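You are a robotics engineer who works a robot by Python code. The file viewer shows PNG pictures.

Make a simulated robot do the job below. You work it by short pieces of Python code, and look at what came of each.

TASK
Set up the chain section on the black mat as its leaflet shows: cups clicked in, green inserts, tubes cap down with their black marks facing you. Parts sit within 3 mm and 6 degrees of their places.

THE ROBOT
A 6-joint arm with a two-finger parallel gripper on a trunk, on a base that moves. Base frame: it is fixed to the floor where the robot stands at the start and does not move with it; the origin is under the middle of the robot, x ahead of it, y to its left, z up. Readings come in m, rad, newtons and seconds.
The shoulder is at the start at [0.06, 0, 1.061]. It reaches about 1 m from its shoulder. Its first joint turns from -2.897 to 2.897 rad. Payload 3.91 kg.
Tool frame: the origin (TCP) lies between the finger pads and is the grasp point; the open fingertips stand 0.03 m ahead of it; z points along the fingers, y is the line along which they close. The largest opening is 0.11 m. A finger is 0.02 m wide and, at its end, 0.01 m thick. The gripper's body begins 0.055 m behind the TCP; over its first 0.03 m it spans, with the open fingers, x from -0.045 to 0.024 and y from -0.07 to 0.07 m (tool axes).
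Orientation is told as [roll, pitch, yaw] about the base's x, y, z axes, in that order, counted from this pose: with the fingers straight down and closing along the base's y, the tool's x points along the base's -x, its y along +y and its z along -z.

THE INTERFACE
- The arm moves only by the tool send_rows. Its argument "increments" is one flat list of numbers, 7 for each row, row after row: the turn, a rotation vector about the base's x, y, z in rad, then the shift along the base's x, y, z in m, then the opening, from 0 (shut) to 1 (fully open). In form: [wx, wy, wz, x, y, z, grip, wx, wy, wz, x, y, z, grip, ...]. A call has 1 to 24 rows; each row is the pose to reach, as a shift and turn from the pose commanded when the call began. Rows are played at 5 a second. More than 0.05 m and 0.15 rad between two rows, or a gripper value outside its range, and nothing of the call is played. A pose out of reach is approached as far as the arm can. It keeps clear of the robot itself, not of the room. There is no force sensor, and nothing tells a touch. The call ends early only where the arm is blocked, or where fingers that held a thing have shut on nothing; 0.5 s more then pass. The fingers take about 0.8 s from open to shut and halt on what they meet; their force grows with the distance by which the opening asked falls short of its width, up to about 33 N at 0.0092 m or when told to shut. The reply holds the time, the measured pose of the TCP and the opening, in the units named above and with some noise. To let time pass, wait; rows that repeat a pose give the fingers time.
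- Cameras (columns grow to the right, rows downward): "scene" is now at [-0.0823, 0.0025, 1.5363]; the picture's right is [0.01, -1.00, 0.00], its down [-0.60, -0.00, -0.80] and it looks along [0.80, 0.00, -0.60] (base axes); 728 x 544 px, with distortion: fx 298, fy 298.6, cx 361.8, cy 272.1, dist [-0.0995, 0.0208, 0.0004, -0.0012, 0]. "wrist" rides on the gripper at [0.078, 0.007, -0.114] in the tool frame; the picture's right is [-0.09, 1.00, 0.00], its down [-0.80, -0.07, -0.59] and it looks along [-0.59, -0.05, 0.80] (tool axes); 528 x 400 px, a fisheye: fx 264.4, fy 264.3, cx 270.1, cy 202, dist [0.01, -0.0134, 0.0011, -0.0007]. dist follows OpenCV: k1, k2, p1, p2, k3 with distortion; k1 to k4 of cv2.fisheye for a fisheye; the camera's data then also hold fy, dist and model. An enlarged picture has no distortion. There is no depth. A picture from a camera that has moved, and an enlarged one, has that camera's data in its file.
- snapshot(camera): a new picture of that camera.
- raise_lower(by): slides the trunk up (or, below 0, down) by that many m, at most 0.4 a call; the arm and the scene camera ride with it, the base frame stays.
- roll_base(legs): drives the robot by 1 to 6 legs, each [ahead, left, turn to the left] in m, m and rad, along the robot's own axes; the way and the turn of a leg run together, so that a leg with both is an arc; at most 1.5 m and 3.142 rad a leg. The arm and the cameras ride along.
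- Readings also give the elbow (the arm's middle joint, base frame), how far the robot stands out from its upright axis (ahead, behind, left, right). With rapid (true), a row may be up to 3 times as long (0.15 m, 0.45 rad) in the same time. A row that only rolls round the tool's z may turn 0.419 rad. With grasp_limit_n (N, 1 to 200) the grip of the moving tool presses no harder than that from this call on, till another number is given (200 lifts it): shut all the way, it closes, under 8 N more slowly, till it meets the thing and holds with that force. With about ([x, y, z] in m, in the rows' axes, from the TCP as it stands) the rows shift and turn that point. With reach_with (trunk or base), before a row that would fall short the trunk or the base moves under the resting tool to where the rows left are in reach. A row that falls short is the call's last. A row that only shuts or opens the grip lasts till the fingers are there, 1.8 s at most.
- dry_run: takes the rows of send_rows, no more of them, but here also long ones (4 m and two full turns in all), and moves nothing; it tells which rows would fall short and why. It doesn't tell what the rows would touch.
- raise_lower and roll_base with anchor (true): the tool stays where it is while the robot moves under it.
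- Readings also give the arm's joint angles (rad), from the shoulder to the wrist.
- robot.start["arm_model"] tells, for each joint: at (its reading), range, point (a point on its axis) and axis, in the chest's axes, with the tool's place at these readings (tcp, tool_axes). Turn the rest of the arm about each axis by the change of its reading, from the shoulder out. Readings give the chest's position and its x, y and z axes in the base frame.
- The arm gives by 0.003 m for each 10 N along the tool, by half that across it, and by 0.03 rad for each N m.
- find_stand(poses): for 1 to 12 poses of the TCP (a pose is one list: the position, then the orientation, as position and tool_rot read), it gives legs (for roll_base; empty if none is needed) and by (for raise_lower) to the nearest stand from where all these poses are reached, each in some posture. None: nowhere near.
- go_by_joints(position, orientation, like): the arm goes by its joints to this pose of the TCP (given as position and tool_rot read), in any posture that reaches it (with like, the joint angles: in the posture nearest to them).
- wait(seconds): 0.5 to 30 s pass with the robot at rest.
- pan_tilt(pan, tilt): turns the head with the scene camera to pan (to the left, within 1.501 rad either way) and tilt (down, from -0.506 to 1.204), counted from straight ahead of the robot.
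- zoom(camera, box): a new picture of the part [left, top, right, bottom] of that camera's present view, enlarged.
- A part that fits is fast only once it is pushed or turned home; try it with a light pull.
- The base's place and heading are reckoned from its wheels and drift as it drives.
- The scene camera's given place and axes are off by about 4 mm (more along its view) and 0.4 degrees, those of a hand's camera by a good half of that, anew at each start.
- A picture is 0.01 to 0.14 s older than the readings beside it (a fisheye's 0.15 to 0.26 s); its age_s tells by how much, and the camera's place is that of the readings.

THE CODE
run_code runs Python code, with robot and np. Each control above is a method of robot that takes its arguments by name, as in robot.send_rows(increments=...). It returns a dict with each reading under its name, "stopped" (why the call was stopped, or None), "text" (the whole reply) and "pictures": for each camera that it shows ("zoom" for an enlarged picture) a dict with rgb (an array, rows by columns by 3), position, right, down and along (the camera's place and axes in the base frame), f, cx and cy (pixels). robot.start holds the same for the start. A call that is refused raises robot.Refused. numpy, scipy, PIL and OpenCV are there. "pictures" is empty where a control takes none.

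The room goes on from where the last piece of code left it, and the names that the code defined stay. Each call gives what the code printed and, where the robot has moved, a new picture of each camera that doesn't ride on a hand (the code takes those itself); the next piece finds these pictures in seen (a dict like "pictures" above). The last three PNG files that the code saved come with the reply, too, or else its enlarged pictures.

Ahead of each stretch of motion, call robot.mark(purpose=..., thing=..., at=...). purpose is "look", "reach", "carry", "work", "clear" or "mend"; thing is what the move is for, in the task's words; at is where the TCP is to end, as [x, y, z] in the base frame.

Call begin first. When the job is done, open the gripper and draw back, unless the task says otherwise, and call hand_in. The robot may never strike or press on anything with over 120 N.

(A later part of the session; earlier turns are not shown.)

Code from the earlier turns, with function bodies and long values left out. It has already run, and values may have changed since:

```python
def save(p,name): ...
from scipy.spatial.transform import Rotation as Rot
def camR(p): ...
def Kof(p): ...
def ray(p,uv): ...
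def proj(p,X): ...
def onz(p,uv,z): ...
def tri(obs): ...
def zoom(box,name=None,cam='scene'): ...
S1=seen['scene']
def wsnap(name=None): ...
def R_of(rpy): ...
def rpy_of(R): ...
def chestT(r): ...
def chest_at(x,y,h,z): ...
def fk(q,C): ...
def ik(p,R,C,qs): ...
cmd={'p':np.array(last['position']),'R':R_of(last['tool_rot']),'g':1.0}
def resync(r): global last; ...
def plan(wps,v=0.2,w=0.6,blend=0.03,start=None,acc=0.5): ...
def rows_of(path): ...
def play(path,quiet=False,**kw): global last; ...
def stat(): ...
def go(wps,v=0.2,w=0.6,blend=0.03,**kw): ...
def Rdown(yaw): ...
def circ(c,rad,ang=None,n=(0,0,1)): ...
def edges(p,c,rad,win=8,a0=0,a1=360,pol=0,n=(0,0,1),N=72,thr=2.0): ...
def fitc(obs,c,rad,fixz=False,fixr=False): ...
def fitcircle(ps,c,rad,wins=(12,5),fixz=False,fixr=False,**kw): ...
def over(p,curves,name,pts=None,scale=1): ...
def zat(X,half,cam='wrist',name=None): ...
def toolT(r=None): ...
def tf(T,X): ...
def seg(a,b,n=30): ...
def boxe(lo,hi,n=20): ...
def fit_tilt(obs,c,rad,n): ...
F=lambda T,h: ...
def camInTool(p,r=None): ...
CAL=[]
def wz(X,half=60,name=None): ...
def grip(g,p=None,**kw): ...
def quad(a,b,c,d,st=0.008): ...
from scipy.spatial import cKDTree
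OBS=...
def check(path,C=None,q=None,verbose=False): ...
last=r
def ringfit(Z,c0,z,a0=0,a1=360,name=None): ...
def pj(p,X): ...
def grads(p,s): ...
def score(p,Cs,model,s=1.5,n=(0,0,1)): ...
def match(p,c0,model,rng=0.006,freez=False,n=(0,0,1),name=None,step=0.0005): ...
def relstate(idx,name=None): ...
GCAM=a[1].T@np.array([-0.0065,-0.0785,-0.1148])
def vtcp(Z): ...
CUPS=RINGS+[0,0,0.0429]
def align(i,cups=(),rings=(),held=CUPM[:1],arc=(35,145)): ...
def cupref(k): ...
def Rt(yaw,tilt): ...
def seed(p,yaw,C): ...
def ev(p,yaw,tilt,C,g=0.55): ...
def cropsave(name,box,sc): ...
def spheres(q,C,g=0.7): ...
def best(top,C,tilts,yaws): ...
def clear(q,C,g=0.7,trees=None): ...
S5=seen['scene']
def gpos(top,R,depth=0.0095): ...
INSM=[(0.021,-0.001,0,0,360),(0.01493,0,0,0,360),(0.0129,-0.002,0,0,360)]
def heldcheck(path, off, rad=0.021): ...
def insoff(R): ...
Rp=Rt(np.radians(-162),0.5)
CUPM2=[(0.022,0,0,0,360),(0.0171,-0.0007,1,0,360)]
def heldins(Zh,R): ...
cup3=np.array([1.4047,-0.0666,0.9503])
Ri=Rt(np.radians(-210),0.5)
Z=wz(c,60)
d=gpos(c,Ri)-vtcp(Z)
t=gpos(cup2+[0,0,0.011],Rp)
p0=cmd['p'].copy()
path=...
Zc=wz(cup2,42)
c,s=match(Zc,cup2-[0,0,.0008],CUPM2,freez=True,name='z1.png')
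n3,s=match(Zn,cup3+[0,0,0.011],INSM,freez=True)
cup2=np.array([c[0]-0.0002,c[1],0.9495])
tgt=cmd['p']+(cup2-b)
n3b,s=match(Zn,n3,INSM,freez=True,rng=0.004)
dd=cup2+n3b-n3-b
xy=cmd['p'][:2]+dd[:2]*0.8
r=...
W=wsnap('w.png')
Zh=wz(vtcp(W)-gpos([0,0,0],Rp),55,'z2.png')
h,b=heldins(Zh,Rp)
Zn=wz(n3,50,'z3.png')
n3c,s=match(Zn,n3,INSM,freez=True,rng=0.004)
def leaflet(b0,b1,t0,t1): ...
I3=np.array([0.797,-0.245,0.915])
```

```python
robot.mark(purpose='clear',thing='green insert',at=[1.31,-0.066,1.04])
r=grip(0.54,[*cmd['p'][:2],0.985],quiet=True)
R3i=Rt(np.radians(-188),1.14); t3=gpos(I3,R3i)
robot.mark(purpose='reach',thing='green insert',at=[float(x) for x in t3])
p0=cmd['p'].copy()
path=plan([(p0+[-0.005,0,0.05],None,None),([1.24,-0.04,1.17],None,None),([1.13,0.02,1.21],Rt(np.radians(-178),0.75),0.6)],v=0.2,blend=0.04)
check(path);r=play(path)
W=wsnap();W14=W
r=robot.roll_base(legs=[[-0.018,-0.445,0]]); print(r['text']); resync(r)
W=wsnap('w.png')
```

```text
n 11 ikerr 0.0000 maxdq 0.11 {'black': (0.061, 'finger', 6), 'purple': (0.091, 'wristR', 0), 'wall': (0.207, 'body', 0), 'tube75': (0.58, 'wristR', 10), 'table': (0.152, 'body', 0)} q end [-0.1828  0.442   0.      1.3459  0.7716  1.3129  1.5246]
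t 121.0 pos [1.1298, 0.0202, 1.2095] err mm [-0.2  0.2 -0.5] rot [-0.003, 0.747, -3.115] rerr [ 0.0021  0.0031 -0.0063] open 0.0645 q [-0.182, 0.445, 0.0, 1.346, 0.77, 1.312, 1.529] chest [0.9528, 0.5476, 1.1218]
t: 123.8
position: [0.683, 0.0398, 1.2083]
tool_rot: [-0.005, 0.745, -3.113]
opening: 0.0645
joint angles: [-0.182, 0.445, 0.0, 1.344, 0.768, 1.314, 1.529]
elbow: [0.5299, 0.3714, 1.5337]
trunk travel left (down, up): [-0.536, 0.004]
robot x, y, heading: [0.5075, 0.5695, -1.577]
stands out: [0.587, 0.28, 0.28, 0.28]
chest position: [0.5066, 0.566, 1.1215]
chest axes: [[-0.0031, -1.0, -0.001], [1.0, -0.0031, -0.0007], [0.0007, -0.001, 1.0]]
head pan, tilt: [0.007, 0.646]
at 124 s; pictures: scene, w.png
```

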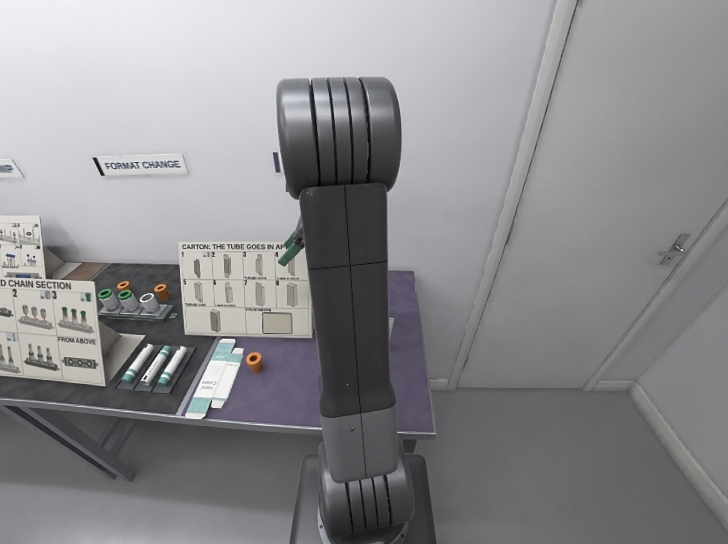

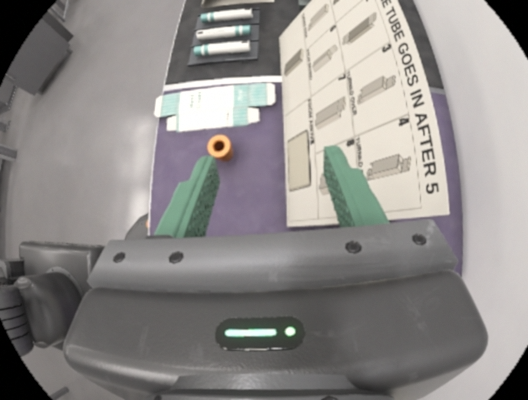

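```python
S6=seen['scene'];Zch=zoom([92,272,178,336],'z1.png')
print('corner top',onz(W,(449,214),1.13),'bottom',onz(W,(287,226),0.87),'wall',onz(W,[(447,92),(460,190),(462,265)],0.867))
C=chestT(last)
Rm=Rt(np.radians(-185),1.05)
z3=R3i[:,2]
pre=t3-0.035*z3+[0,0,0.025]
path=plan([([0.655,-0.09,1.18],Rt(np.radians(-182),0.9),None),([0.665,-0.215,1.10],Rm,None),([0.70,-0.228,1.01],R3i,None),(pre,R3i,None)],v=0.13,blend=0.04)
q=check(path,verbose=True);check(plan([(t3+[0,0,0.015]-0.008*z3,None,None),(t3,None,None)],v=0.05,start=path[-1]),q=q)
print(robot.dry_run(increments=rows_of(path))['text'])
```

```text
corner top [ 0.6708 -0.1192  1.13  ] bottom [0.6723 0.0321 0.87  ] wall [[ 0.9585 -0.3583  0.867 ]
 [ 0.7273 -0.3401  0.867 ]
 [ 0.5694 -0.3361  0.867 ]]
0 [0.682  0.035  1.2072] [-0.1792  0.4554  0.      1.3366  0.7725  1.3118  1.5254] {'black': (0.529, 'finger'), 'purple': (0.122, 'finger'), 'wall': (0.299, 'body'), 'tube75': (0.244, 'body'), 'table': (0.247, 'upper')}
1 [0.6788 0.0205 1.2041] [-0.1612  0.4878  0.      1.3038  0.7899  1.3196  1.513 ] {'black': (0.531, 'finger'), 'purple': (0.108, 'finger'), 'wall': (0.285, 'body'), 'tube75': (0.238, 'body'), 'table': (0.247, 'upper')}
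2 [ 0.6739 -0.0026  1.1991] [-0.1346  0.5398  0.      1.249   0.8171  1.3329  1.4971] {'black': (0.536, 'finger'), 'purple': (0.085, 'finger'), 'wall': (0.263, 'body'), 'tube75': (0.23, 'body'), 'table': (0.247, 'upper')}
3 [ 0.6686 -0.027   1.1937] [-0.1089  0.5952  0.      1.1875  0.8452  1.3483  1.4854] {'black': (0.542, 'finger'), 'purple': (0.062, 'finger'), 'wall': (0.239, 'body'), 'tube75': (0.224, 'body'), 'table': (0.247, 'upper')}
4 [ 0.6633 -0.0515  1.1884] [-0.0854  0.651   0.      1.1223  0.8728  1.3647  1.4789] {'black': (0.549, 'finger'), 'purple': (0.041, 'finger'), 'wall': (0.216, 'body'), 'tube75': (0.22, 'body'), 'table': (0.247, 'upper')}
5 [ 0.6591 -0.0755  1.1817] [-0.0661  0.7079  0.      1.056   0.9     1.3786  1.4758] {'black': (0.557, 'finger'), 'purple': (0.025, 'finger'), 'wall': (0.192, 'body'), 'tube75': (0.217, 'body'), 'table': (0.247, 'upper')}
6 [ 0.6572 -0.0986  1.1724] [-0.0525  0.7664  0.      0.9914  0.9269  1.387   1.4736] {'black': (0.562, 'finger'), 'purple': (0.019, 'finger'), 'wall': (0.17, 'body'), 'tube75': (0.215, 'body'), 'table': (0.247, 'upper')}
7 [ 0.6575 -0.1207  1.1603] [-0.0439  0.8265  0.      0.9282  0.9534  1.3903  1.4717] {'black': (0.567, 'finger'), 'purple': (0.028, 'finger'), 'wall': (0.149, 'body'), 'tube75': (0.215, 'body'), 'table': (0.247, 'upper')}
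8 [ 0.6592 -0.1422  1.1466] [-0.0384  0.8882  0.      0.8637  0.9794  1.3915  1.4713] {'black': (0.571, 'finger'), 'purple': (0.004, 'finger'), 'wall': (0.128, 'body'), 'tube75': (0.215, 'body'), 'table': (0.247, 'upper')}
9 [ 0.6609 -0.1637  1.1328] [-0.0335  0.9512  0.      0.7935  1.0048  1.3945  1.475 ] {'black': (0.576, 'finger'), 'purple': (-0.006, 'finger'), 'wall': (0.107, 'body'), 'tube75': (0.217, 'fore'), 'table': (0.247, 'upper')}
10 [ 0.6627 -0.1852  1.119 ] [-0.0291  1.0158  0.      0.7173  1.0295  1.3992  1.4831] {'black': (0.582, 'finger'), 'purple': (0.017, 'finger'), 'wall': (0.086, 'body'), 'tube75': (0.205, 'fore'), 'table': (0.243, 'body')}
11 [ 0.666  -0.2028  1.1031] [-0.0276  1.0751  0.      0.6548  1.0553  1.3958  1.4859] {'black': (0.586, 'finger'), 'purple': (0.037, 'finger'), 'wall': (0.07, 'body'), 'tube75': (0.191, 'foreoff'), 'table': (0.225, 'body')}
12 [ 0.6717 -0.2145  1.084 ] [-0.0298  1.125   0.      0.6186  1.0835  1.3796  1.4759] {'black': (0.586, 'finger'), 'purple': (0.044, 'body'), 'wall': (0.059, 'body'), 'tube75': (0.174, 'foreoff'), 'table': (0.204, 'body')}
13 [ 0.6799 -0.2205  1.0617] [-0.0356  1.1658  0.      0.6094  1.1155  1.3513  1.4507] {'black': (0.584, 'finger'), 'purple': (0.048, 'body'), 'wall': (0.054, 'body'), 'tube75': (0.158, 'foreoff'), 'table': (0.18, 'body')}
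14 [ 0.6893 -0.224   1.0382] [-0.0434  1.2042  0.      0.6084  1.1498  1.3198  1.4195] {'black': (0.576, 'finger'), 'purple': (0.054, 'body'), 'wall': (0.052, 'body'), 'tube75': (0.141, 'foreoff'), 'table': (0.155, 'body')}
15 [ 0.7011 -0.2275  1.0165] [-0.0558  1.2433  0.      0.5976  1.1777  1.2916  1.397 ] {'black': (0.561, 'finger'), 'purple': (0.062, 'body'), 'wall': (0.049, 'body'), 'tube75': (0.128, 'foreoff'), 'table': (0.132, 'body')}
16 [ 0.716  -0.2313  0.9968] [-0.074   1.2821  0.      0.5768  1.1963  1.2655  1.3859] {'black': (0.544, 'finger'), 'purple': (0.065, 'finger'), 'wall': (0.046, 'body'), 'tube75': (0.119, 'foreoff'), 'table': (0.112, 'body')}
17 [ 0.7328 -0.2349  0.9801] [-0.0961  1.3183  0.      0.5481  1.2049  1.2424  1.3864] {'black': (0.528, 'finger'), 'purple': (0.062, 'finger'), 'wall': (0.044, 'body'), 'tube75': (0.115, 'foreoff'), 'table': (0.095, 'body')}
18 [ 0.7439 -0.2373  0.9701] [-0.1108  1.3415  0.      0.5267  1.208   1.2286  1.3899] {'black': (0.517, 'finger'), 'purple': (0.059, 'foreoff'), 'wall': (0.041, 'body'), 'tube75': (0.114, 'foreoff'), 'table': (0.085, 'body')}
19 [ 0.7476 -0.2381  0.9667] [-0.1157  1.3495  0.      0.5191  1.209   1.2241  1.3914] {'black': (0.514, 'finger'), 'purple': (0.056, 'foreoff'), 'wall': (0.041, 'body'), 'tube75': (0.114, 'foreoff'), 'table': (0.082, 'body')}
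n 20 ikerr 0.0000 maxdq 0.08 {'black': (0.514, 'finger', 19), 'purple': (-0.006, 'finger', 9), 'wall': (0.041, 'body', 18), 'tube75': (0.114, 'foreoff', 18), 'table': (0.082, 'body', 19)} q end [-0.1157  1.3495  0.      0.5191  1.209   1.2241  1.3914]
n 8 ikerr 0.0000 maxdq 0.02 {'black': (0.483, 'finger', 7), 'purple': (0.036, 'foreoff', 7), 'wall': (0.038, 'body', 4), 'tube75': (0.114, 'foreoff', 0), 'table': (0.042, 'body', 7)} q end [-0.1569  1.4343  0.      0.4478  1.221   1.1825  1.3924]
every row is in reach
at 124 s; pictures: scene, z1.png
```

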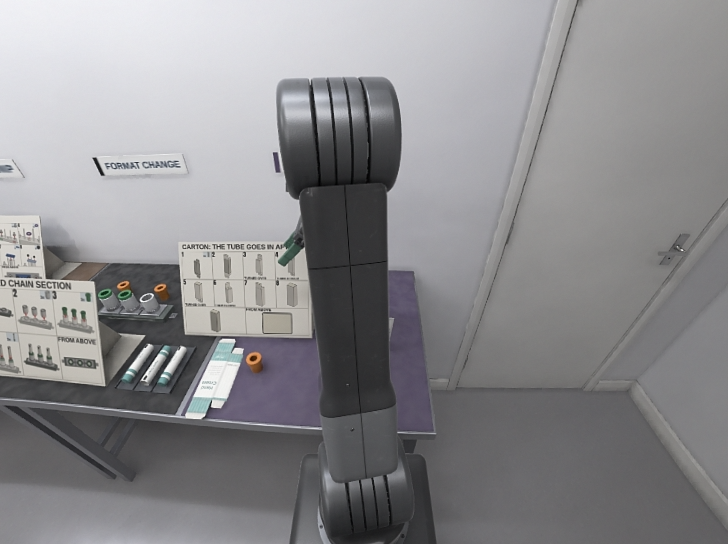

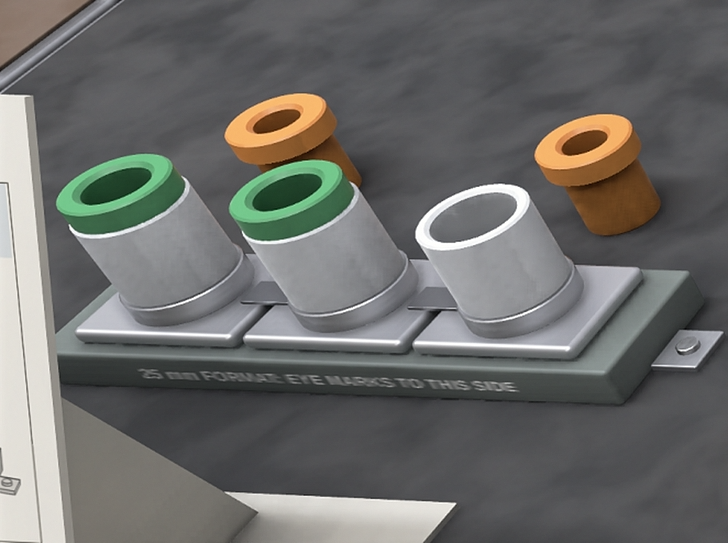

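```python
I3=np.array([0.795,-0.242,0.915]);t3=gpos(I3,R3i);pre=t3-0.03*z3+[0,0,0.025]
path=plan([([0.595,-0.08,1.18],Rt(np.radians(-182),0.9),None),([0.61,-0.20,1.10],Rm,None),([0.69,-0.226,1.005],R3i,None),(pre,R3i,None)],v=0.14,blend=0.04)
def minclear(path,C=None,q=None):
    C=chestT(last) if C is None else C; q=np.array(last['joint angles']) if q is None else q;m=1
    for p,R,g in path:
        q,e=ik(p,R,C,q)
        if e>0.001: return -1
        m=min(m,min(v[0] for v in clear(q,C,max(g,0.3)).values()))
    return m
check(path); assert minclear(path)>0.035
r=play(path)
W=wsnap('w.png');Z=wz(I3,55)
INSM_S=[(0.01493,0,0,0,360),(0.0129,-0.002,0,0,360),(0.021,-0.001,0,-80,80)]
c,s=match(Z,I3,INSM,rng=0.01,freez=True,name='z1.png');d=gpos(c,R3i)-vtcp(Z);print(c,s,d)
print(match(Z,I3,INSM_S,rng=0.01,freez=True),match(Z,I3,INSM_S,rng=0.01))
Zs=zoom([280,180,420,330],'z2.png')
```

```text
n 21 ikerr 0.0000 maxdq 0.07 {'black': (0.51, 'finger', 20), 'purple': (0.038, 'finger', 9), 'wall': (0.044, 'body', 19), 'tube75': (0.113, 'foreoff', 18), 'table': (0.079, 'body', 20)} q end [-0.1192  1.3477  0.      0.5296  1.2126  1.2178  1.3839]
t 128.4 pos [0.7502, -0.2374, 0.9652] err mm [ 0.1324 -1.7148  0.558 ] rot [-0.006, 1.139, 2.998] rerr [0.0026 0.0006 0.0015] open 0.0645 q [-0.119, 1.344, 0.0, 0.532, 1.213, 1.218, 1.386] chest [0.5063, 0.5635, 1.1207]
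[ 0.786  -0.2455  0.915 ] 3.41562232209958 [ 0.0168 -0.0069 -0.0377]
(array([ 0.786 , -0.2455,  0.915 ]), np.float64(3.531686361159696)) (array([ 0.786 , -0.2455,  0.915 ]), np.float64(3.5316783908733593))
at 128 s; pictures: scene, w.png, z1.png, z2.png
```

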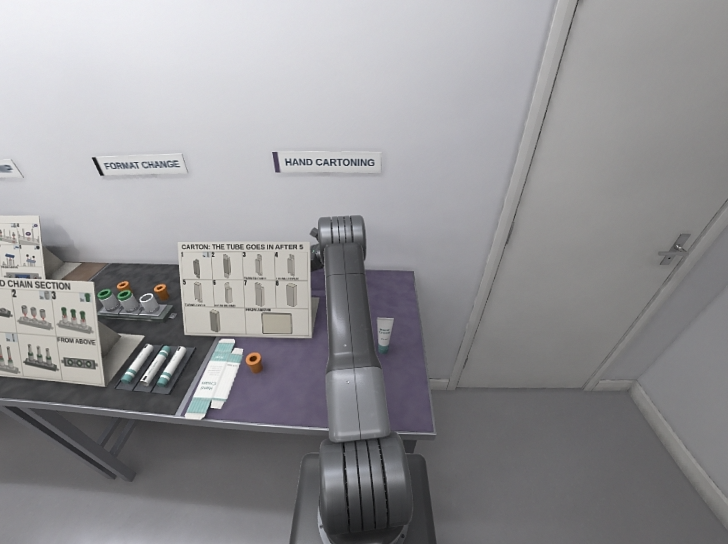

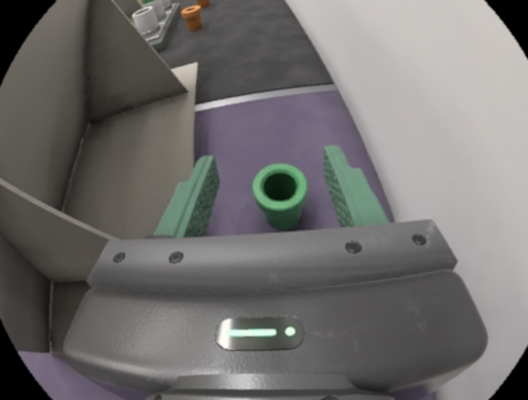

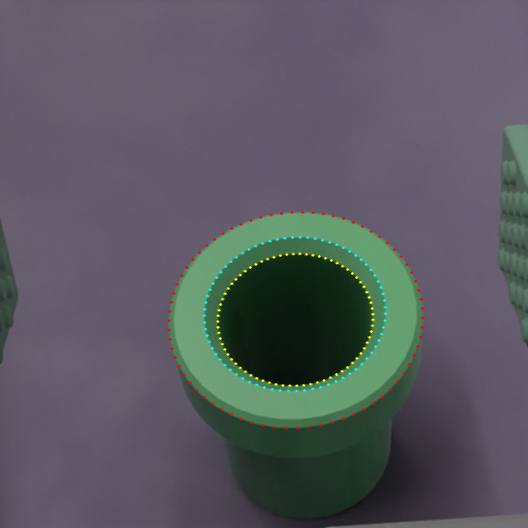

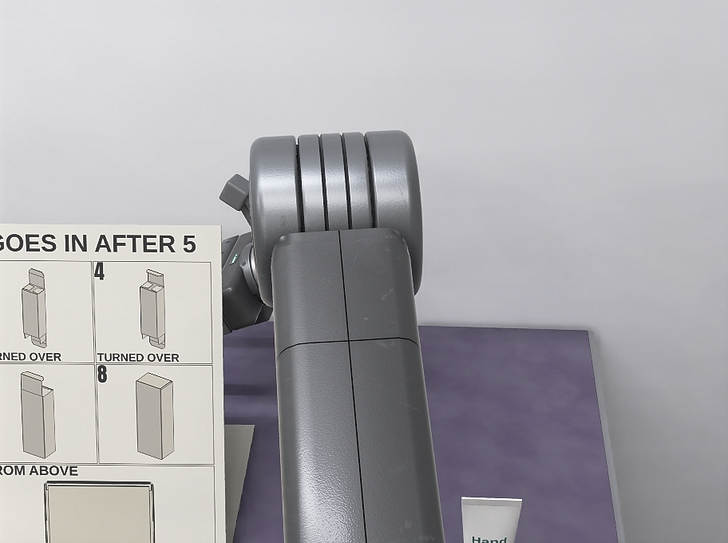

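```python
tgt=cmd['p']+d
path=plan([(tgt+[-0.008,0.001,0.02],None,0.58),(tgt,None,0.53)],v=0.06,blend=0.008);check(path)
r=play(path)
Z=wz(c,60,'z1.png');c,s=match(Z,c,INSM,rng=0.004,freez=True);d=gpos(c,R3i)-vtcp(Z);print(c,s,d)
assert np.linalg.norm(d)<0.004 and s>2
r=grip(0.0,cmd['p']+d)
Zh=wz(c-[0,0,0.015],65,'z2.png');h,s=match(Zh,c,INSM,rng=0.004,freez=True);print(h,s,gpos(h,R3i)-vtcp(Zh))
print(fitcircle([Zh],h-[0,0,0.049],0.0166,fixz=True,fixr=True,a0=105,a1=240,wins=(8,4)))
over(Zh,[circ(h,0.01493),circ(h-[0,0,.01],0.021),circ(h-[0,0,0.049],0.0166)],'z1.png')
```

```text
n 7 ikerr 0.0000 maxdq 0.02 {'black': (0.496, 'finger', 6), 'purple': (0.045, 'body', 6), 'wall': (0.037, 'body', 5), 'tube75': (0.109, 'foreoff', 5), 'table': (0.042, 'body', 6)} q end [-0.141   1.4227  0.      0.47    1.2221  1.1925  1.3749]
t 130.1 pos [0.7676, -0.2431, 0.9273] err mm [ 0.7465 -0.4964  0.3799] rot [0.011, 1.14, 3.013] rerr [-0.0046  0.0006  0.001 ] open 0.0583 q [-0.14, 1.424, 0.0, 0.464, 1.22, 1.194, 1.375] chest [0.5064, 0.5635, 1.1207]
[ 0.7858 -0.2454  0.9136] 3.542035844818234 [-0.0004 -0.0003 -0.0008]
t 131.2 pos [0.7652, -0.243, 0.9265] err mm [-1.2674 -0.0794  0.3664] rot [0.004, 1.138, 3.007] rerr [-0.0014  0.0022  0.0014] open 0.041 q [-0.14, 1.428, 0.0, 0.461, 1.218, 1.196, 1.379] chest [0.5064, 0.5635, 1.1207]
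[ 0.7854 -0.2448  0.915 ] 3.4504240404509487 [ 0.0001 -0.0001  0.0006]
(array([ 0.7853, -0.2446,  0.866 ]), 0.0166, np.float64(0.17301113406043359))
at 131 s; pictures: scene, z2.png, z1.png
```

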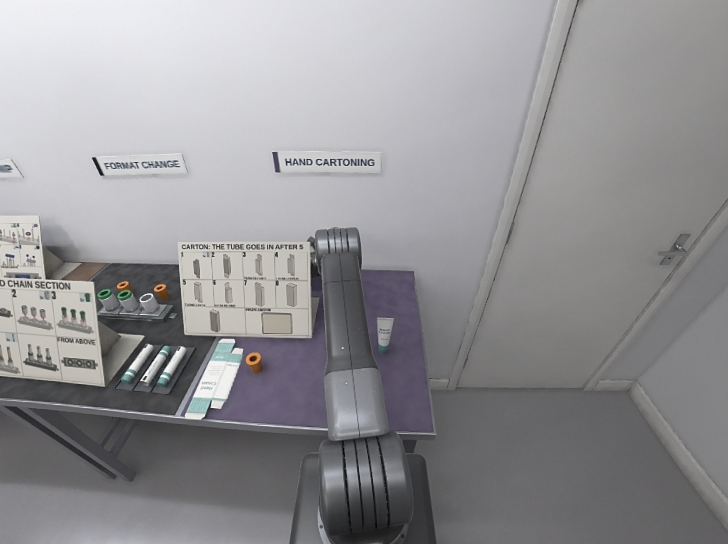

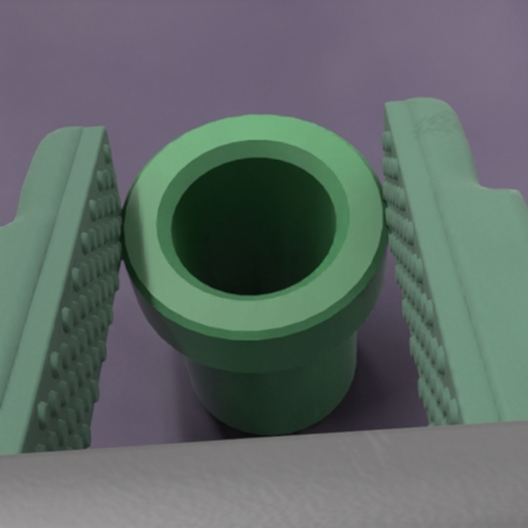

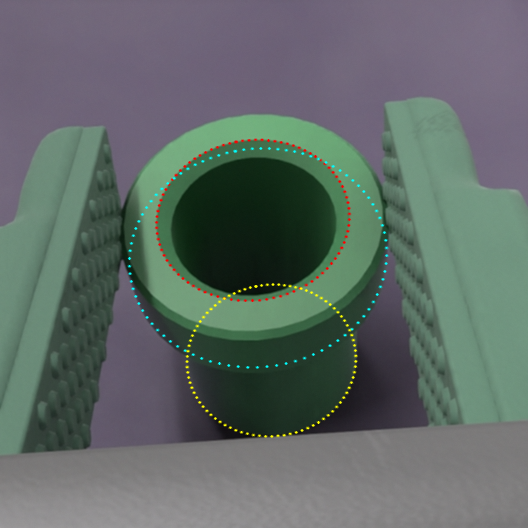

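```python
RI3=cmd['R'].copy()
TUB={1:(np.array([1.0706,0.223,0.8825]),np.array([1.065,0.097,0.8825])),2:(np.array([1.1164,0.097,0.8825]),np.array([1.1205,0.221,0.8825])),3:(np.array([1.181,0.2196,0.8825]),np.array([1.176,0.094,0.8825]))}  # (cap end, open end)
CT=np.array([[1.247,-0.0605,0.961],[1.327,-0.0637,0.961],[1.407,-0.0668,0.961]])
OBS['chain']=np.concatenate([circ(c-[0,0,dz],0.021,np.arange(16)*np.pi/8) for c in CT for dz in (0,0.01,0.02,0.03)])
TREES={k:cKDTree(v) for k,v in OBS.items()}
def pickpose(cap,op,tilt,s=0.022,depth=0.0045):
    u=(cap-op)/np.linalg.norm(cap-op); yaw=np.arctan2(-u[1],-u[0]); R=Rt(yaw,tilt)
    corner=op+u*(s-0.003)-[0,0,depth]
    if abs(tilt)<0.02: return op+u*s+[0,0,0.03-depth],yaw,R
    return corner-0.03*R[:,2]+np.sign(tilt)*0.01*R[:,0],yaw,R
for b in [(0.9,0.55),(1.0,0.55),(1.1,0.55),(1.2,0.55),(1.0,0.62)]:
    C=chest_at(*b,-np.pi/2,1.121);print(b,'I3->c1',best(CT[0],C,(1.14,),np.radians(np.arange(-260,-200,5))))
    for k in (1,2,3):
        print('  pick',k,[(t,)+ev(pickpose(*TUB[k],t)[0],pickpose(*TUB[k],t)[1],t,C,0.33)[:2] for t in (0,0.2,0.35,0.52,0.7,0.87)])
    for i in range(3):
        o=[]
        for a in (0.7,0.87,1.05,1.22):
            o.append((a,)+max(((ev(CT[i]+[0,0,0.055]-0.025*Rt(y,-a)[:,2],y,-a,C,0.33)[:2]+(round(np.degrees(y)),)) for y in np.radians(np.arange(-80,61,10))),key=lambda a:a[0]))
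        print('  place',i+1,o)
```

```text
(0.9, 0.55) I3->c1 [(1.14, 0.015, 'purple:body', -205)]
  pick 1 [(0, 0.076, 'black:wristL'), (0.2, 0.055, 'black:wristL'), (0.35, 0.059, 'purple:body'), (0.52, 0.041, 'purple:body'), (0.7, 0.001, 'purple:wristR'), (0.87, -0.031, 'purple:flange')]
  pick 2 [(0, 0.049, 'black:body'), (0.2, 0.053, 'black:body'), (0.35, 0.059, 'black:body'), (0.52, 0.067, 'black:body'), (0.7, 0.054, 'table:body'), (0.87, 0.04, 'table:body')]
  pick 3 [(0, 0.008, 'black:body'), (0.2, -0.019, 'black:wrist'), (0.35, -0.032, 'black:foreoff'), (0.52, -0.014, 'black:foreoff'), (0.7, 0.009, 'black:foreoff'), (0.87, 0.014, 'purple:body')]
  place 1 [(0.7, 0.045, 'black:body', -30), (0.87, 0.036, 'black:body', -40), (1.05, 0.036, 'black:body', -40), (1.22, 0.032, 'purple:body', -40)]
  place 2 [(0.7, 0.073, 'purple:fore', 40), (0.87, 0.056, 'purple:cam', -10), (1.05, 0.049, 'black:body', -20), (1.22, 0.047, 'purple:wristL', -20)]
  place 3 [(0.7, 0.077, 'black:fore', 20), (0.87, 0.072, 'black:fore', 30), (1.05, 0.055, 'purple:fore', 30), (1.22, 0.043, 'purple:fore', 40)]
(1.0, 0.55) I3->c1 [(1.14, 0.015, 'purple:body', -220)]
  pick 1 [(0, 0.061, 'black:wristL'), (0.2, 0.055, 'black:wristL'), (0.35, 0.059, 'purple:body'), (0.52, 0.041, 'purple:body'), (0.7, 0.004, 'purple:wristR'), (0.87, -0.031, 'purple:flange')]
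  pick 2 [(0, 0.049, 'black:body'), (0.2, 0.053, 'black:body'), (0.35, -1, 'reach'), (0.52, -1, 'reach'), (0.7, -1, 'reach'), (0.87, 0.04, 'table:body')]
  pick 3 [(0, 0.008, 'black:body'), (0.2, -0.028, 'black:wrist'), (0.35, -0.037, 'black:foreoff'), (0.52, -0.015, 'black:foreoff'), (0.7, 0.006, 'black:foreoff'), (0.87, 0.014, 'purple:body')]
  place 1 [(0.7, 0.047, 'purple:body', 60), (0.87, 0.036, 'black:body', -40), (1.05, 0.036, 'black:body', -40), (1.22, 0.032, 'purple:body', -40)]
  place 2 [(0.7, 0.088, 'purple:fore', 50), (0.87, 0.061, 'black:fore', 60), (1.05, 0.049, 'black:body', -20), (1.22, 0.043, 'black:body', -30)]
  place 3 [(0.7, 0.084, 'black:body', 20), (0.87, 0.075, 'black:foreoff', 30), (1.05, 0.063, 'chain:cam', 30), (1.22, 0.047, 'chain:cam', 30)]
(1.1, 0.55) I3->c1 [(1.14, 0.036, 'purple:body', -235)]
  pick 1 [(0, 0.055, 'black:wristL'), (0.2, 0.057, 'black:wristL'), (0.35, 0.059, 'purple:body'), (0.52, 0.041, 'purple:body'), (0.7, 0.007, 'purple:wristR'), (0.87, -0.031, 'purple:flange')]
  pick 2 [(0, 0.049, 'black:body'), (0.2, -1, 'reach'), (0.35, -1, 'reach'), (0.52, -1, 'reach'), (0.7, 0.054, 'table:body'), (0.87, 0.04, 'table:body')]
  pick 3 [(0, 0.001, 'black:wrist'), (0.2, -0.037, 'black:wrist'), (0.35, -0.033, 'black:foreoff'), (0.52, -0.013, 'black:foreoff'), (0.7, 0.007, 'black:foreoff'), (0.87, 0.014, 'purple:body')]
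  place 1 [(0.7, 0.047, 'purple:body', 60), (0.87, 0.036, 'black:body', -40), (1.05, 0.036, 'black:body', -40), (1.22, 0.032, 'purple:body', -40)]
  place 2 [(0.7, 0.101, 'black:fore', 50), (0.87, 0.071, 'purple:fore', 50), (1.05, 0.049, 'black:body', -20), (1.22, 0.043, 'black:body', -30)]
  place 3 [(0.7, 0.09, 'black:foreoff', 30), (0.87, 0.077, 'black:foreoff', 40), (1.05, 0.064, 'black:fore', 40), (1.22, 0.048, 'black:fore', 40)]
(1.2, 0.55) I3->c1 [(1.14, 0.036, 'purple:body', -235)]
  pick 1 [(0, 0.057, 'black:wristL'), (0.2, 0.055, 'black:wristL'), (0.35, 0.059, 'purple:body'), (0.52, 0.041, 'purple:body'), (0.7, 0.004, 'purple:wrist'), (0.87, -0.034, 'purple:wrist')]
  pick 2 [(0, -1, 'reach'), (0.2, 0.053, 'black:body'), (0.35, 0.059, 'black:body'), (0.52, 0.067, 'black:body'), (0.7, -1, 'reach'), (0.87, 0.04, 'table:body')]
  pick 3 [(0, -0.011, 'black:wrist'), (0.2, -0.035, 'black:wrist'), (0.35, -0.031, 'black:foreoff'), (0.52, -0.01, 'black:foreoff'), (0.7, 0.006, 'black:foreoff'), (0.87, 0.014, 'purple:body')]
  place 1 [(0.7, 0.047, 'purple:body', 60), (0.87, 0.036, 'black:body', -40), (1.05, 0.036, 'black:body', -40), (1.22, 0.032, 'purple:body', -40)]
  place 2 [(0.7, 0.101, 'black:foreoff', 50), (0.87, 0.086, 'black:fore', 50), (1.05, 0.049, 'black:body', -20), (1.22, 0.043, 'black:body', -30)]
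  place 3 [(0.7, 0.096, 'black:foreoff', 50), (0.87, 0.081, 'black:foreoff', 40), (1.05, 0.07, 'black:foreoff', 40), (1.22, 0.054, 'black:fore', 40)]
(1.0, 0.62) I3->c1 [(1.14, 0.02, 'purple:body', -225)]
  pick 1 [(0, 0.059, 'black:wristL'), (0.2, 0.055, 'black:wristL'), (0.35, 0.059, 'purple:body'), (0.52, 0.041, 'purple:body'), (0.7, 0.003, 'purple:wristR'), (0.87, -0.031, 'purple:flange')]
  pick 2 [(0, 0.049, 'black:body'), (0.2, 0.053, 'black:body'), (0.35, 0.059, 'black:body'), (0.52, -1, 'reach'), (0.7, -1, 'reach'), (0.87, -1, 'reach')]
  pick 3 [(0, 0.006, 'black:wrist'), (0.2, -0.03, 'black:wrist'), (0.35, -0.038, 'black:foreoff'), (0.52, -0.021, 'black:foreoff'), (0.7, -0.001, 'black:foreoff'), (0.87, 0.014, 'purple:body')]
  place 1 [(0.7, 0.045, 'black:body', -30), (0.87, 0.036, 'black:body', -40), (1.05, 0.036, 'black:body', -40), (1.22, 0.032, 'purple:body', -40)]
  place 2 [(0.7, 0.07, 'purple:wristR', 30), (0.87, 0.056, 'purple:cam', -10), (1.05, 0.049, 'black:body', -20), (1.22, 0.053, 'black:body', -20)]
  place 3 [(0.7, 0.059, 'black:fore', 10), (0.87, 0.052, 'black:fore', 10), (1.05, 0.044, 'chain:cam', 20), (1.22, 0.023, 'chain:cam', -20)]
at 131 s; pictures: none, as the robot has not moved
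```

```python
Wt=dict(W);cp=np.mean([a[2][:3,:3].T@(a[0]-a[2][:3,3]) for a in CAL],0);cR=Rot.from_matrix([a[2][:3,:3].T@a[1] for a in CAL]).mean().as_matrix()
Wt['position']=cp;Wt['right'],Wt['down'],Wt['along']=cR.T;print(cp,cR,'vtcp in tool',cp+cR@GCAM)
for uv in [(104,240),(432,219),(88,283),(457,262),(65,355),(487,340)]:
    d=ray(Wt,uv);print(uv,[cp+d*(x-cp[0])/d[0] for x in (0.015,0.024)])
def spheres(q,C,g=0.7):
    T,pts,ax=fk(q,C);S=[]
    def cap(a,b,r,nm,n=6):
        for p in np.linspace(a,b,n):S.append((p,r,nm))
    def rim(c,n,r,nm):
        for p in circ(c,r-0.012,np.arange(12)*np.pi/6,n):S.append((p,0.013,nm))
    h=g*0.055;hw=max(0.06,h+0.017)
    for s in(-1,1):
        cap(tf(T,[0,s*(h+.005),0.022]),tf(T,[0,s*(h+.007),-0.05]),0.012,'finger')
    for x in(-0.036,-0.01,0.015):
        for z in (-0.064,-0.088): cap(tf(T,[x,-hw+.009,z]),tf(T,[x,hw-.009,z]),0.013,'body',8)
    cap(tf(T,[0.085,0.007,-0.124]),tf(T,[0.085,0.007,-0.124]),0.023,'cam',1)
    cap(tf(T,[0.04,0.005,-0.125]),tf(T,[0.08,0.007,-0.135]),0.016,'cam',3)
    cap(tf(T,[0,0,-0.115]),pts[5],0.042,'flange')
    L=ax[5];fa=ax[4]
    cap(pts[5],pts[5]+0.07*L,0.042,'wrist'); rim(pts[5]-0.031*L,L,0.041,'wristR'); rim(pts[5]+0.099*L,L,0.04,'wristL')
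    cap(pts[5]+0.07*L,pts[5]+0.065*L-0.08*fa,0.042,'foreoff',5);cap(pts[5]+0.065*L-0.08*fa,pts[5]+0.01*L-0.19*fa,0.043,'foreoff',6)
    cap(pts[5]-0.12*fa,pts[4],0.046,'fore',8); cap(pts[4],pts[3],0.06,'fore')
    cap(pts[3],pts[1],0.065,'upper',12)
    return S
def pickR(cap,op,tilt,roll,s=0.022,depth=0.0045):
    p,yaw,R=pickpose(cap,op,tilt,s,depth);u=(cap-op)/np.linalg.norm(cap-op)
    Q=Rot.from_rotvec(-roll*u*np.sign(u[1])).as_matrix()   # + leans the wrist to -x
    return op+Q@(p-op),yaw,Q@R
def ev2(p,R,C,qs,g=0.33):
    q,e=ik(p,R,C,qs);o=clear(q,C,g);k=min(o,key=lambda k:o[k][0])
    return (-1,'reach') if e>0.001 else (o[k][0],k[:2]+':'+o[k][1])
for b in [(0.9,0.55),(1.0,0.55),(1.1,0.55)]:
    C=chest_at(*b,-np.pi/2,1.121);print(b)
    for roll in (0,0.15,0.26,0.35):
        print('  roll',roll,[(t,)+ev2(*pickR(*TUB[3],t,roll)[::2],C,seed(TUB[3][1],-np.pi/2,C)) for t in (0,0.2,0.35,0.52,0.7,0.8,0.9)])
```

```text
[ 0.0779  0.0076 -0.1144] [[-0.0881 -0.8008 -0.5924]
 [ 0.9961 -0.071  -0.0521]
 [-0.0003 -0.5947  0.804 ]] vtcp in tool [-0.0005  0.0009  0.0005]
(104, 240) [array([ 0.015 , -0.0676, -0.0474]), array([ 0.024 , -0.0569, -0.057 ])]
(432, 219) [array([ 0.015 ,  0.0642, -0.0473]), array([ 0.024 ,  0.0561, -0.0569])]
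(88, 283) [array([ 0.015 , -0.0637, -0.0701]), array([ 0.024 , -0.0535, -0.0765])]
(457, 262) [array([ 0.015 ,  0.0637, -0.0695]), array([ 0.024 ,  0.0557, -0.0759])]
(65, 355) [array([ 0.015 , -0.0601, -0.0993]), array([ 0.024 , -0.0504, -0.1014])]
(487, 340) [array([ 0.015 ,  0.0609, -0.0987]), array([ 0.024 ,  0.0533, -0.1009])]
(0.9, 0.55)
  roll 0 [(0, 0.01, 'bl:body'), (0.2, -0.019, 'bl:wrist'), (0.35, -0.032, 'bl:foreoff'), (0.52, -0.014, 'bl:foreoff'), (0.7, 0.009, 'bl:foreoff'), (0.8, 0.022, 'pu:body'), (0.9, 0.017, 'pu:body')]
  roll 0.15 [(0, 0.018, 'bl:body'), (0.2, -0.007, 'bl:wrist'), (0.35, -0.009, 'bl:wrist'), (0.52, 0.011, 'bl:foreoff'), (0.7, 0.016, 'pu:wristR'), (0.8, 0.008, 'pu:wristR'), (0.9, 0.001, 'pu:wristR')]
  roll 0.26 [(0, 0.024, 'bl:wristL'), (0.2, 0.002, 'bl:wristL'), (0.35, 0.011, 'bl:wristL'), (0.52, 0.028, 'bl:wristL'), (0.7, -0.0, 'pu:wristR'), (0.8, -0.011, 'pu:wristR'), (0.9, -0.007, 'pu:wristR')]
  roll 0.35 [(0, 0.027, 'bl:wristL'), (0.2, 0.022, 'bl:wristL'), (0.35, 0.028, 'bl:wristL'), (0.52, 0.031, 'pu:body'), (0.7, -0.005, 'pu:wristR'), (0.8, -0.014, 'pu:flange'), (0.9, -0.019, 'pu:flange')]
(1.0, 0.55)
  roll 0 [(0, 0.01, 'bl:wrist'), (0.2, -0.028, 'bl:wrist'), (0.35, -0.037, 'bl:foreoff'), (0.52, -0.015, 'bl:foreoff'), (0.7, 0.006, 'bl:foreoff'), (0.8, 0.021, 'bl:foreoff'), (0.9, 0.017, 'pu:body')]
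  roll 0.15 [(0, 0.011, 'bl:wrist'), (0.2, -0.016, 'bl:wrist'), (0.35, -0.01, 'bl:wristL'), (0.52, 0.01, 'bl:foreoff'), (0.7, 0.014, 'pu:wristR'), (0.8, 0.006, 'pu:wristR'), (0.9, 0.004, 'pu:wristR')]
  roll 0.26 [(0, 0.006, 'bl:wristL'), (0.2, 0.002, 'bl:wristL'), (0.35, 0.009, 'bl:wristL'), (0.52, 0.03, 'bl:foreoff'), (0.7, 0.0, 'pu:wristR'), (0.8, -0.009, 'pu:wristR'), (0.9, -0.008, 'pu:wristR')]
  roll 0.35 [(0, 0.023, 'bl:wristL'), (0.2, 0.023, 'bl:wristL'), (0.35, 0.029, 'bl:wristL'), (0.52, 0.031, 'pu:body'), (0.7, -0.001, 'pu:wristR'), (0.8, -0.014, 'pu:flange'), (0.9, -0.019, 'pu:flange')]
(1.1, 0.55)
  roll 0 [(0, 0.001, 'bl:wrist'), (0.2, -0.037, 'bl:wrist'), (0.35, -0.033, 'bl:foreoff'), (0.52, -0.013, 'bl:foreoff'), (0.7, 0.007, 'bl:foreoff'), (0.8, 0.019, 'bl:foreoff'), (0.9, 0.017, 'pu:body')]
  roll 0.15 [(0, -0.008, 'bl:wristL'), (0.2, -0.018, 'bl:wrist'), (0.35, -0.007, 'bl:foreoff'), (0.52, 0.008, 'bl:foreoff'), (0.7, 0.013, 'pu:wristR'), (0.8, 0.005, 'pu:wristR'), (0.9, 0.004, 'pu:wristR')]
  roll 0.26 [(0, 0.004, 'bl:wristL'), (0.2, 0.002, 'bl:wristL'), (0.35, 0.016, 'bl:wristL'), (0.52, 0.027, 'bl:foreoff'), (0.7, 0.003, 'pu:wristR'), (0.8, -0.009, 'pu:wristR'), (0.9, -0.011, 'pu:wristR')]
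  roll 0.35 [(0, 0.026, 'bl:wristL'), (0.2, 0.025, 'bl:wristL'), (0.35, 0.035, 'bl:wristL'), (0.52, 0.031, 'pu:body'), (0.7, 0.002, 'pu:wristR'), (0.8, -0.014, 'pu:flange'), (0.9, -0.019, 'pu:flange')]
at 131 s; pictures: none, as the robot has not moved
```

```python
def yawed(R,deg): return Rot.from_euler('z',np.radians(deg)).as_matrix()@R
Rp1=yawed(RI3,-49); t=gpos(CT[0],Rp1)
robot.mark(purpose='carry',thing='green insert',at=[float(x) for x in t])
p0=cmd['p'].copy()
path=plan([(p0+[-0.002,0,0.04],None,None),([0.68,-0.228,1.02],None,None),([0.595,-0.20,1.11],None,None),([0.58,-0.09,1.19],yawed(RI3,-20),None),([0.585,0.02,1.225],yawed(RI3,-42),None)],v=0.16,blend=0.035)
check(path);heldcheck(path,insoff(R3i));assert minclear(path)>0.035
r=play(path); assert 0.038<r['opening']<0.044
r=robot.roll_base(legs=[[0.018,0.605,0]]); print(r['text']); resync(r)
W=wsnap('w.png')
```

```text
n 19 ikerr 0.0000 maxdq 0.14 {'black': (0.502, 'finger', 0), 'purple': (0.046, 'foreoff', 0), 'wall': (0.045, 'body', 0), 'tube75': (0.11, 'foreoff', 0), 'table': (0.045, 'body', 0), 'chain': (0.506, 'body', 0)} q end [0.0702 0.2321 0.     1.7196 1.3472 0.7067 1.4749]
held {'black': (0.509, 0), 'purple': (0.053, 12), 'wall': (0.08, 0), 'tube75': (0.19, 17)}
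t 135.6 pos [0.5838, 0.0203, 1.2252] err mm [-1.2  0.3  0.2] rot [0.003, 1.143, 2.276] rerr [-0.0031 -0.001   0.0043] open 0.041 q [0.077, 0.241, 0.0, 1.71, 1.344, 0.717, 1.473] chest [0.5053, 0.567, 1.1213]
t: 139.1
position: [1.1982, 0.0031, 1.2268]
tool_rot: [0.002, 1.142, 2.267]
opening: 0.041
joint angles: [0.072, 0.237, 0.0, 1.712, 1.344, 0.705, 1.478]
elbow: [1.1116, 0.4359, 1.5515]
trunk travel left (down, up): [-0.536, 0.004]
robot x, y, heading: [1.1168, 0.5481, -1.569]
stands out: [0.59, 0.28, 0.28, 0.28]
chest position: [1.1179, 0.5479, 1.1216]
chest axes: [[-0.0024, -1.0, -0.0005], [1.0, -0.0024, 0.0004], [-0.0004, -0.0005, 1.0]]
head pan, tilt: [0.007, 0.646]
at 139 s; pictures: scene, w.png
```

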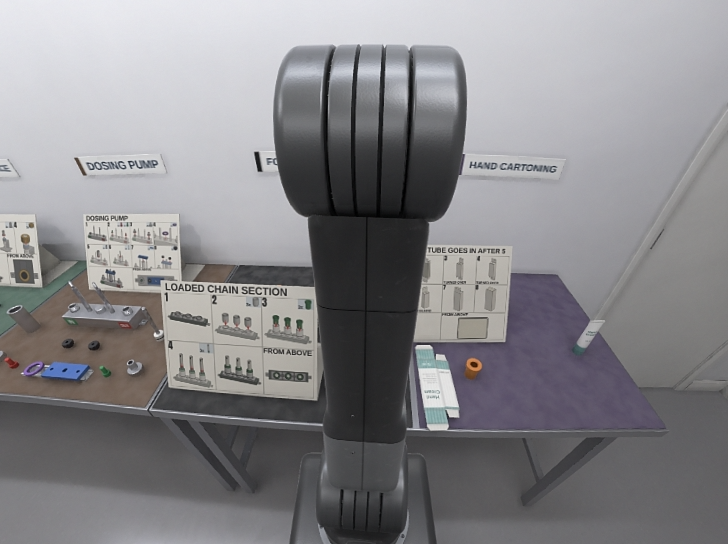

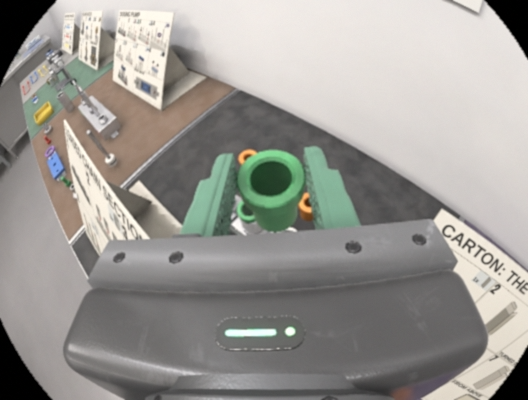

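```python
S7=seen['scene']
Za=zoom([150,270,330,404],'z1.png');Zb=zoom([410,238,560,350],'z2.png')
over(Za,[np.array([[1.240,0.2276,0.868],[1.6594,0.2075,0.868],[1.2332,0.0755,1.132],[1.6524,0.057,1.132]])],'z1.png',scale=2)
print(proj(Za,[[1.240,0.2276,0.868],[1.6594,0.2075,0.868],[1.2332,0.0755,1.132],[1.6524,0.057,1.132]]),proj(Zb,[[0.674,0.0285,0.868],[0.674,-0.1225,1.132]]))
print('wrist: purple top corner',onz(W,(441,208),1.13),'black far top',onz(W,(65,120),1.13),'base far back',onz(W,(141,181),0.869))
Rp1=Rt(np.radians(-237),1.14);t=gpos(CT[0],Rp1);hh=Rp1[:,2]*[1,1,0];hh/=np.linalg.norm(hh);side=np.array([hh[1],-hh[0],0])
C=chestT(last)
for back in (0,0.05,0.09):
    print(back,[(s,)+ev2(t-back*hh+s*side+[0,0,0.058],Rp1,C,last['joint angles'],0.38) for s in (-0.01,0,0.01,0.02,0.03)])
print([(y,)+ev2(gpos(CT[0],Rt(np.radians(y),1.14)),Rt(np.radians(y),1.14),C,last['joint angles'],0.54) for y in (-230,-234,-237,-240,-243)])
```

```text
[[671.5299 508.7558]
 [ 73.3692 478.9443]
 [673.636   67.4668]
 [ 43.7689  48.0672]] [[438.7282 489.1965]
 [468.4416  40.3449]]
wrist: purple top corner [ 1.0883 -0.1254  1.13  ] black far top [1.6414 0.0509 1.13  ] base far back [1.6369 0.0071 0.869 ]
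0 [(-0.01, 0.022, 'bl:flange'), (0, 0.032, 'bl:flange'), (0.01, 0.042, 'bl:flange'), (0.02, 0.042, 'pu:body'), (0.03, 0.032, 'pu:body')]
0.05 [(-0.01, 0.005, 'bl:body'), (0, 0.014, 'bl:body'), (0.01, 0.024, 'bl:body'), (0.02, 0.033, 'bl:body'), (0.03, 0.043, 'bl:body')]
0.09 [(-0.01, 0.011, 'bl:body'), (0, 0.02, 'bl:body'), (0.01, 0.029, 'bl:body'), (0.02, 0.039, 'bl:body'), (0.03, 0.048, 'bl:body')]
[(-230, 0.034, 'pu:body'), (-234, 0.041, 'pu:body'), (-237, 0.044, 'bl:wristR'), (-240, 0.035, 'bl:wristR'), (-243, 0.026, 'bl:wristR')]
at 139 s; pictures: z2.png, z1.png
```

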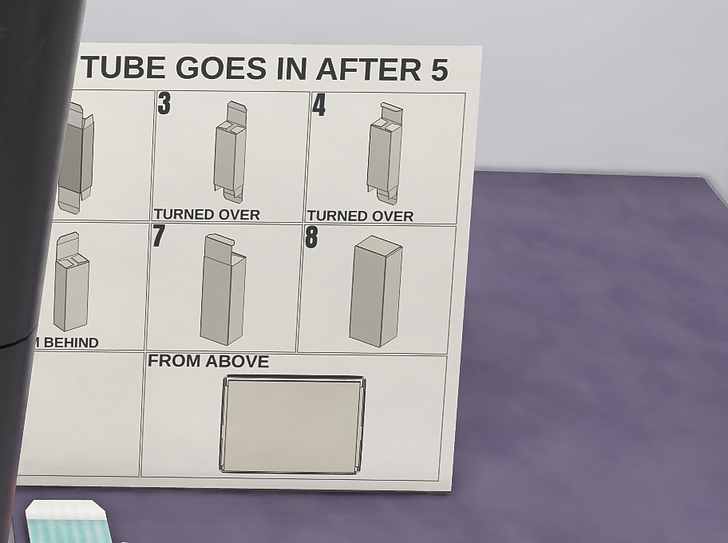

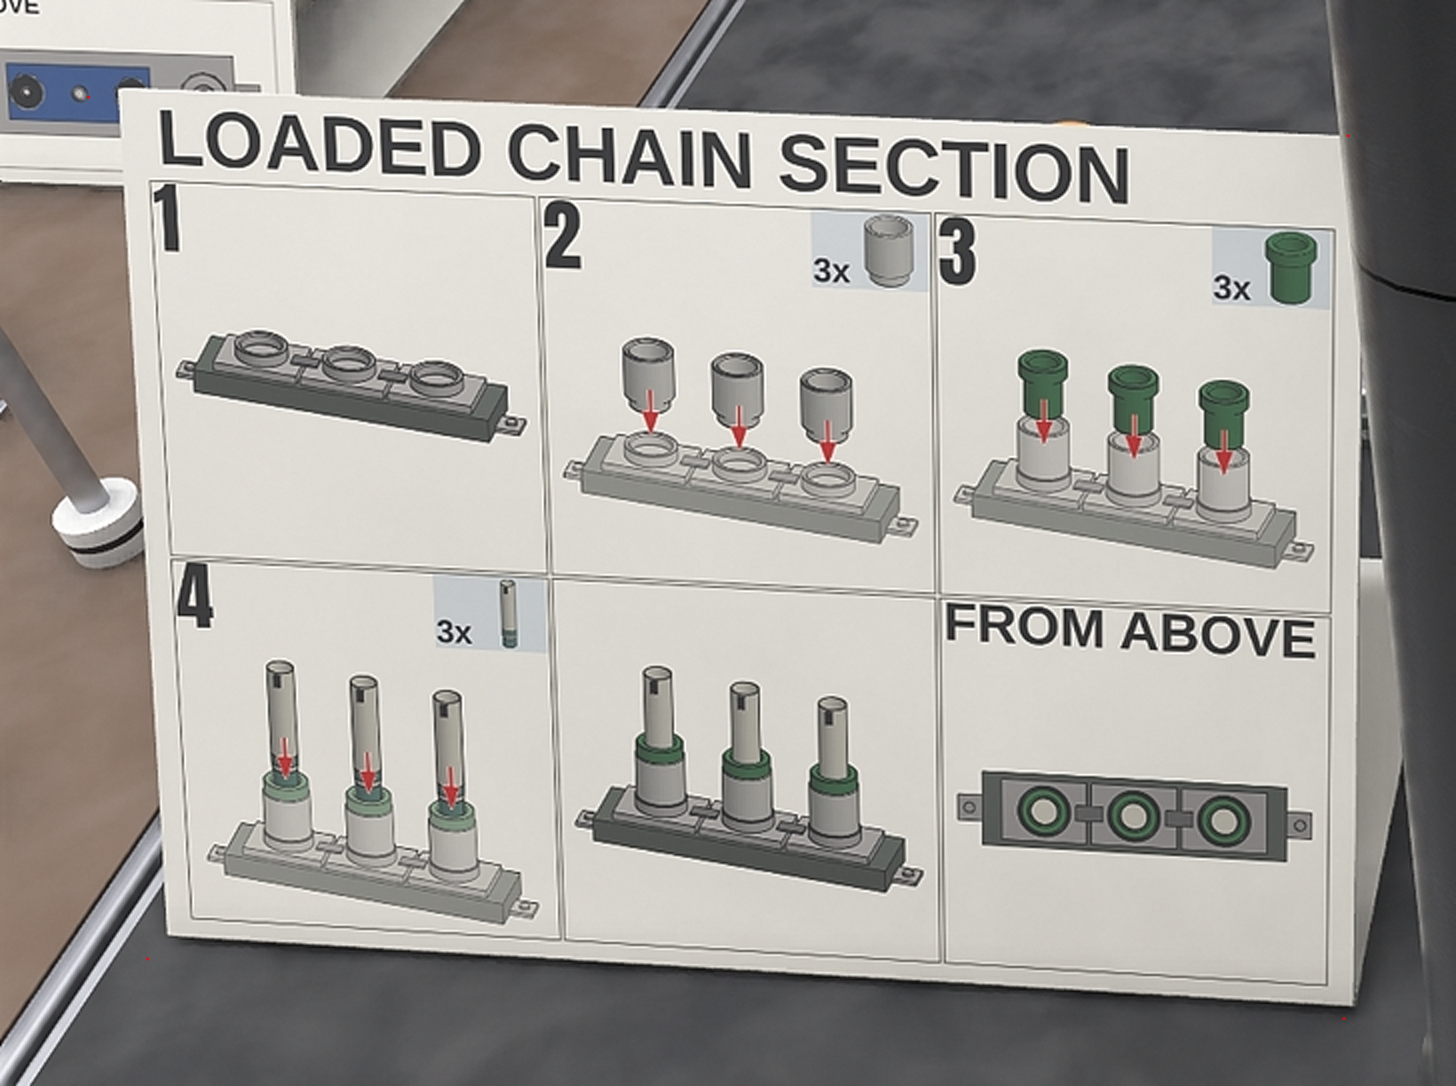

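```python
new=np.array([onz(Za,(677,502.5),.87),onz(Za,(83.5,467.5),.87),onz(Za,(59.5,44),1.13),onz(Zb,(451,490),.87),onz(Zb,(482,45),1.13)])[:,:2]
old=np.array([[1.24,0.2276],[1.6594,0.2075],[1.6524,0.0559],[0.6726,0.0295],[0.6724,-0.1222]]);print((new-old)*1000)
def rigid(old,new):
    a=old-old.mean(0);b=new-new.mean(0);th=np.arctan2((a[:,0]*b[:,1]-a[:,1]*b[:,0]).sum(),(a*b).sum())
    T=np.eye(4);T[:3,:3]=Rot.from_euler('z',th).as_matrix();T[:2,3]=new.mean(0)-T[:2,:2]@old.mean(0);return T,th
Tm,th=rigid(old,new);print(np.degrees(th),tf(Tm,CT)-CT)
OBS0=dict(OBS);CT0=CT.copy();TUB0=dict(TUB)
def remap(Tm):
    global OBS,TREES,CT,TUB
    OBS={k:tf(Tm,v) for k,v in OBS0.items()};TREES={k:cKDTree(v) for k,v in OBS.items()};CT=tf(Tm,CT0);TUB={k:(tf(Tm,a),tf(Tm,b)) for k,(a,b) in TUB0.items()}
remap(Tm)
Rp1=yawed(cmd['R'],-236-np.degrees(last['tool_rot'][2]-2*np.pi));print(rpy_of(Rp1))
t=gpos(CT[0],Rp1);hh=Rp1[:,2]*[1,1,0];hh/=np.linalg.norm(hh);side=np.array([hh[1],-hh[0],0])
pre=t-0.075*hh+0.024*side+[0,0,0.062]
path=plan([(pre+[0,0,0.12]+0.012*side+0.01*hh,Rp1,None),(pre,Rp1,None)],v=0.1,blend=0.025)
check(path);heldcheck(path,insoff(R3i))
```

```text
[[-3.4882 -3.3632]
 [-3.8176 -7.4131]
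 [-5.708  -5.716 ]
 [-5.4311  1.3092]
 [-6.8277  2.1738]]
-0.4902738784806191 [[-0.0063 -0.0032  0.    ]
 [-0.0063 -0.0039  0.    ]
 [-0.0063 -0.0045  0.    ]]
[0.002  1.142  2.1642]
n 13 ikerr 0.0000 maxdq 0.10 {'black': (0.035, 'body', 8), 'purple': (0.062, 'finger', 12), 'wall': (0.307, 'finger', 5), 'tube75': (0.532, 'wristL', 12), 'table': (0.148, 'body', 12), 'chain': (0.148, 'body', 12)} q end [0.231  0.6959 0.     1.8864 1.997  0.8223 0.5573]
held {'black': (0.074, 0), 'purple': (0.072, 12), 'wall': (0.316, 5), 'tube75': (0.703, 7)}
at 139 s; pictures: none, as the robot has not moved
```

```python
print(robot.dry_run(increments=rows_of(path))['text'])
r=play(path)
W=wsnap('w.png')
cup1=CT[0]-[0,0,0.0115]
Zc=wz(cup1,45);c,s=match(Zc,cup1,CUPM2,rng=0.012,freez=True,name='z1.png');print('cup1',c,s,match(Zc,cup1,CUPM2,rng=0.012))
Zn=wz(CT[1],45);n2,s=match(Zn,CT[1],INSM,rng=0.012,freez=True,name='z2.png');print('ins2',n2,s,match(Zn,CT[1],INSM,rng=0.012))
Zn3=wz(CT[2],45);n3,s=match(Zn3,CT[2],INSM,rng=0.012,freez=True);print('ins3',n3,s,match(Zn3,CT[2],INSM,rng=0.012))
Zh=wz(vtcp(W)-gpos([0,0,0],Rp1)-[0,0,0.015],65);h,s=match(Zh,vtcp(W)-gpos([0,0,0],Rp1),INSM,rng=0.004,freez=True);print('held',h,s,gpos(h,Rp1)-vtcp(Zh))
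print(CT)
```

```text
every row is in reach
t 142.6 pos [1.1686, -0.0012, 1.0335] err mm [-0.3145 -1.4793 -1.5679] rot [0.002, 1.141, 2.167] rerr [0.0008 0.0006 0.0028] open 0.041 q [0.234, 0.698, 0.0, 1.88, 1.984, 0.824, 0.567] chest [1.118, 0.5466, 1.1212]
cup1 [ 1.2438 -0.0634  0.9476] 2.582463677932406 (array([ 1.2426, -0.0621,  0.9495]), np.float64(2.48983736632671))
ins2 [ 1.3241 -0.0669  0.9609] 4.034816423395717 (array([ 1.3241, -0.0668,  0.961 ]), np.float64(4.03457031953173))
ins3 [ 1.4047 -0.0714  0.9605] 4.0040180349145125 (array([ 1.404 , -0.0711,  0.961 ]), np.float64(3.9986735034289342))
held [ 1.1809 -0.0165  1.0222] 3.378807698347063 [ 0.0001 -0.0001  0.0006]
[[ 1.2407 -0.0637  0.961 ]
 [ 1.3207 -0.0676  0.961 ]
 [ 1.4007 -0.0713  0.961 ]]
at 143 s; pictures: scene, w.png, z1.png, z2.png
```

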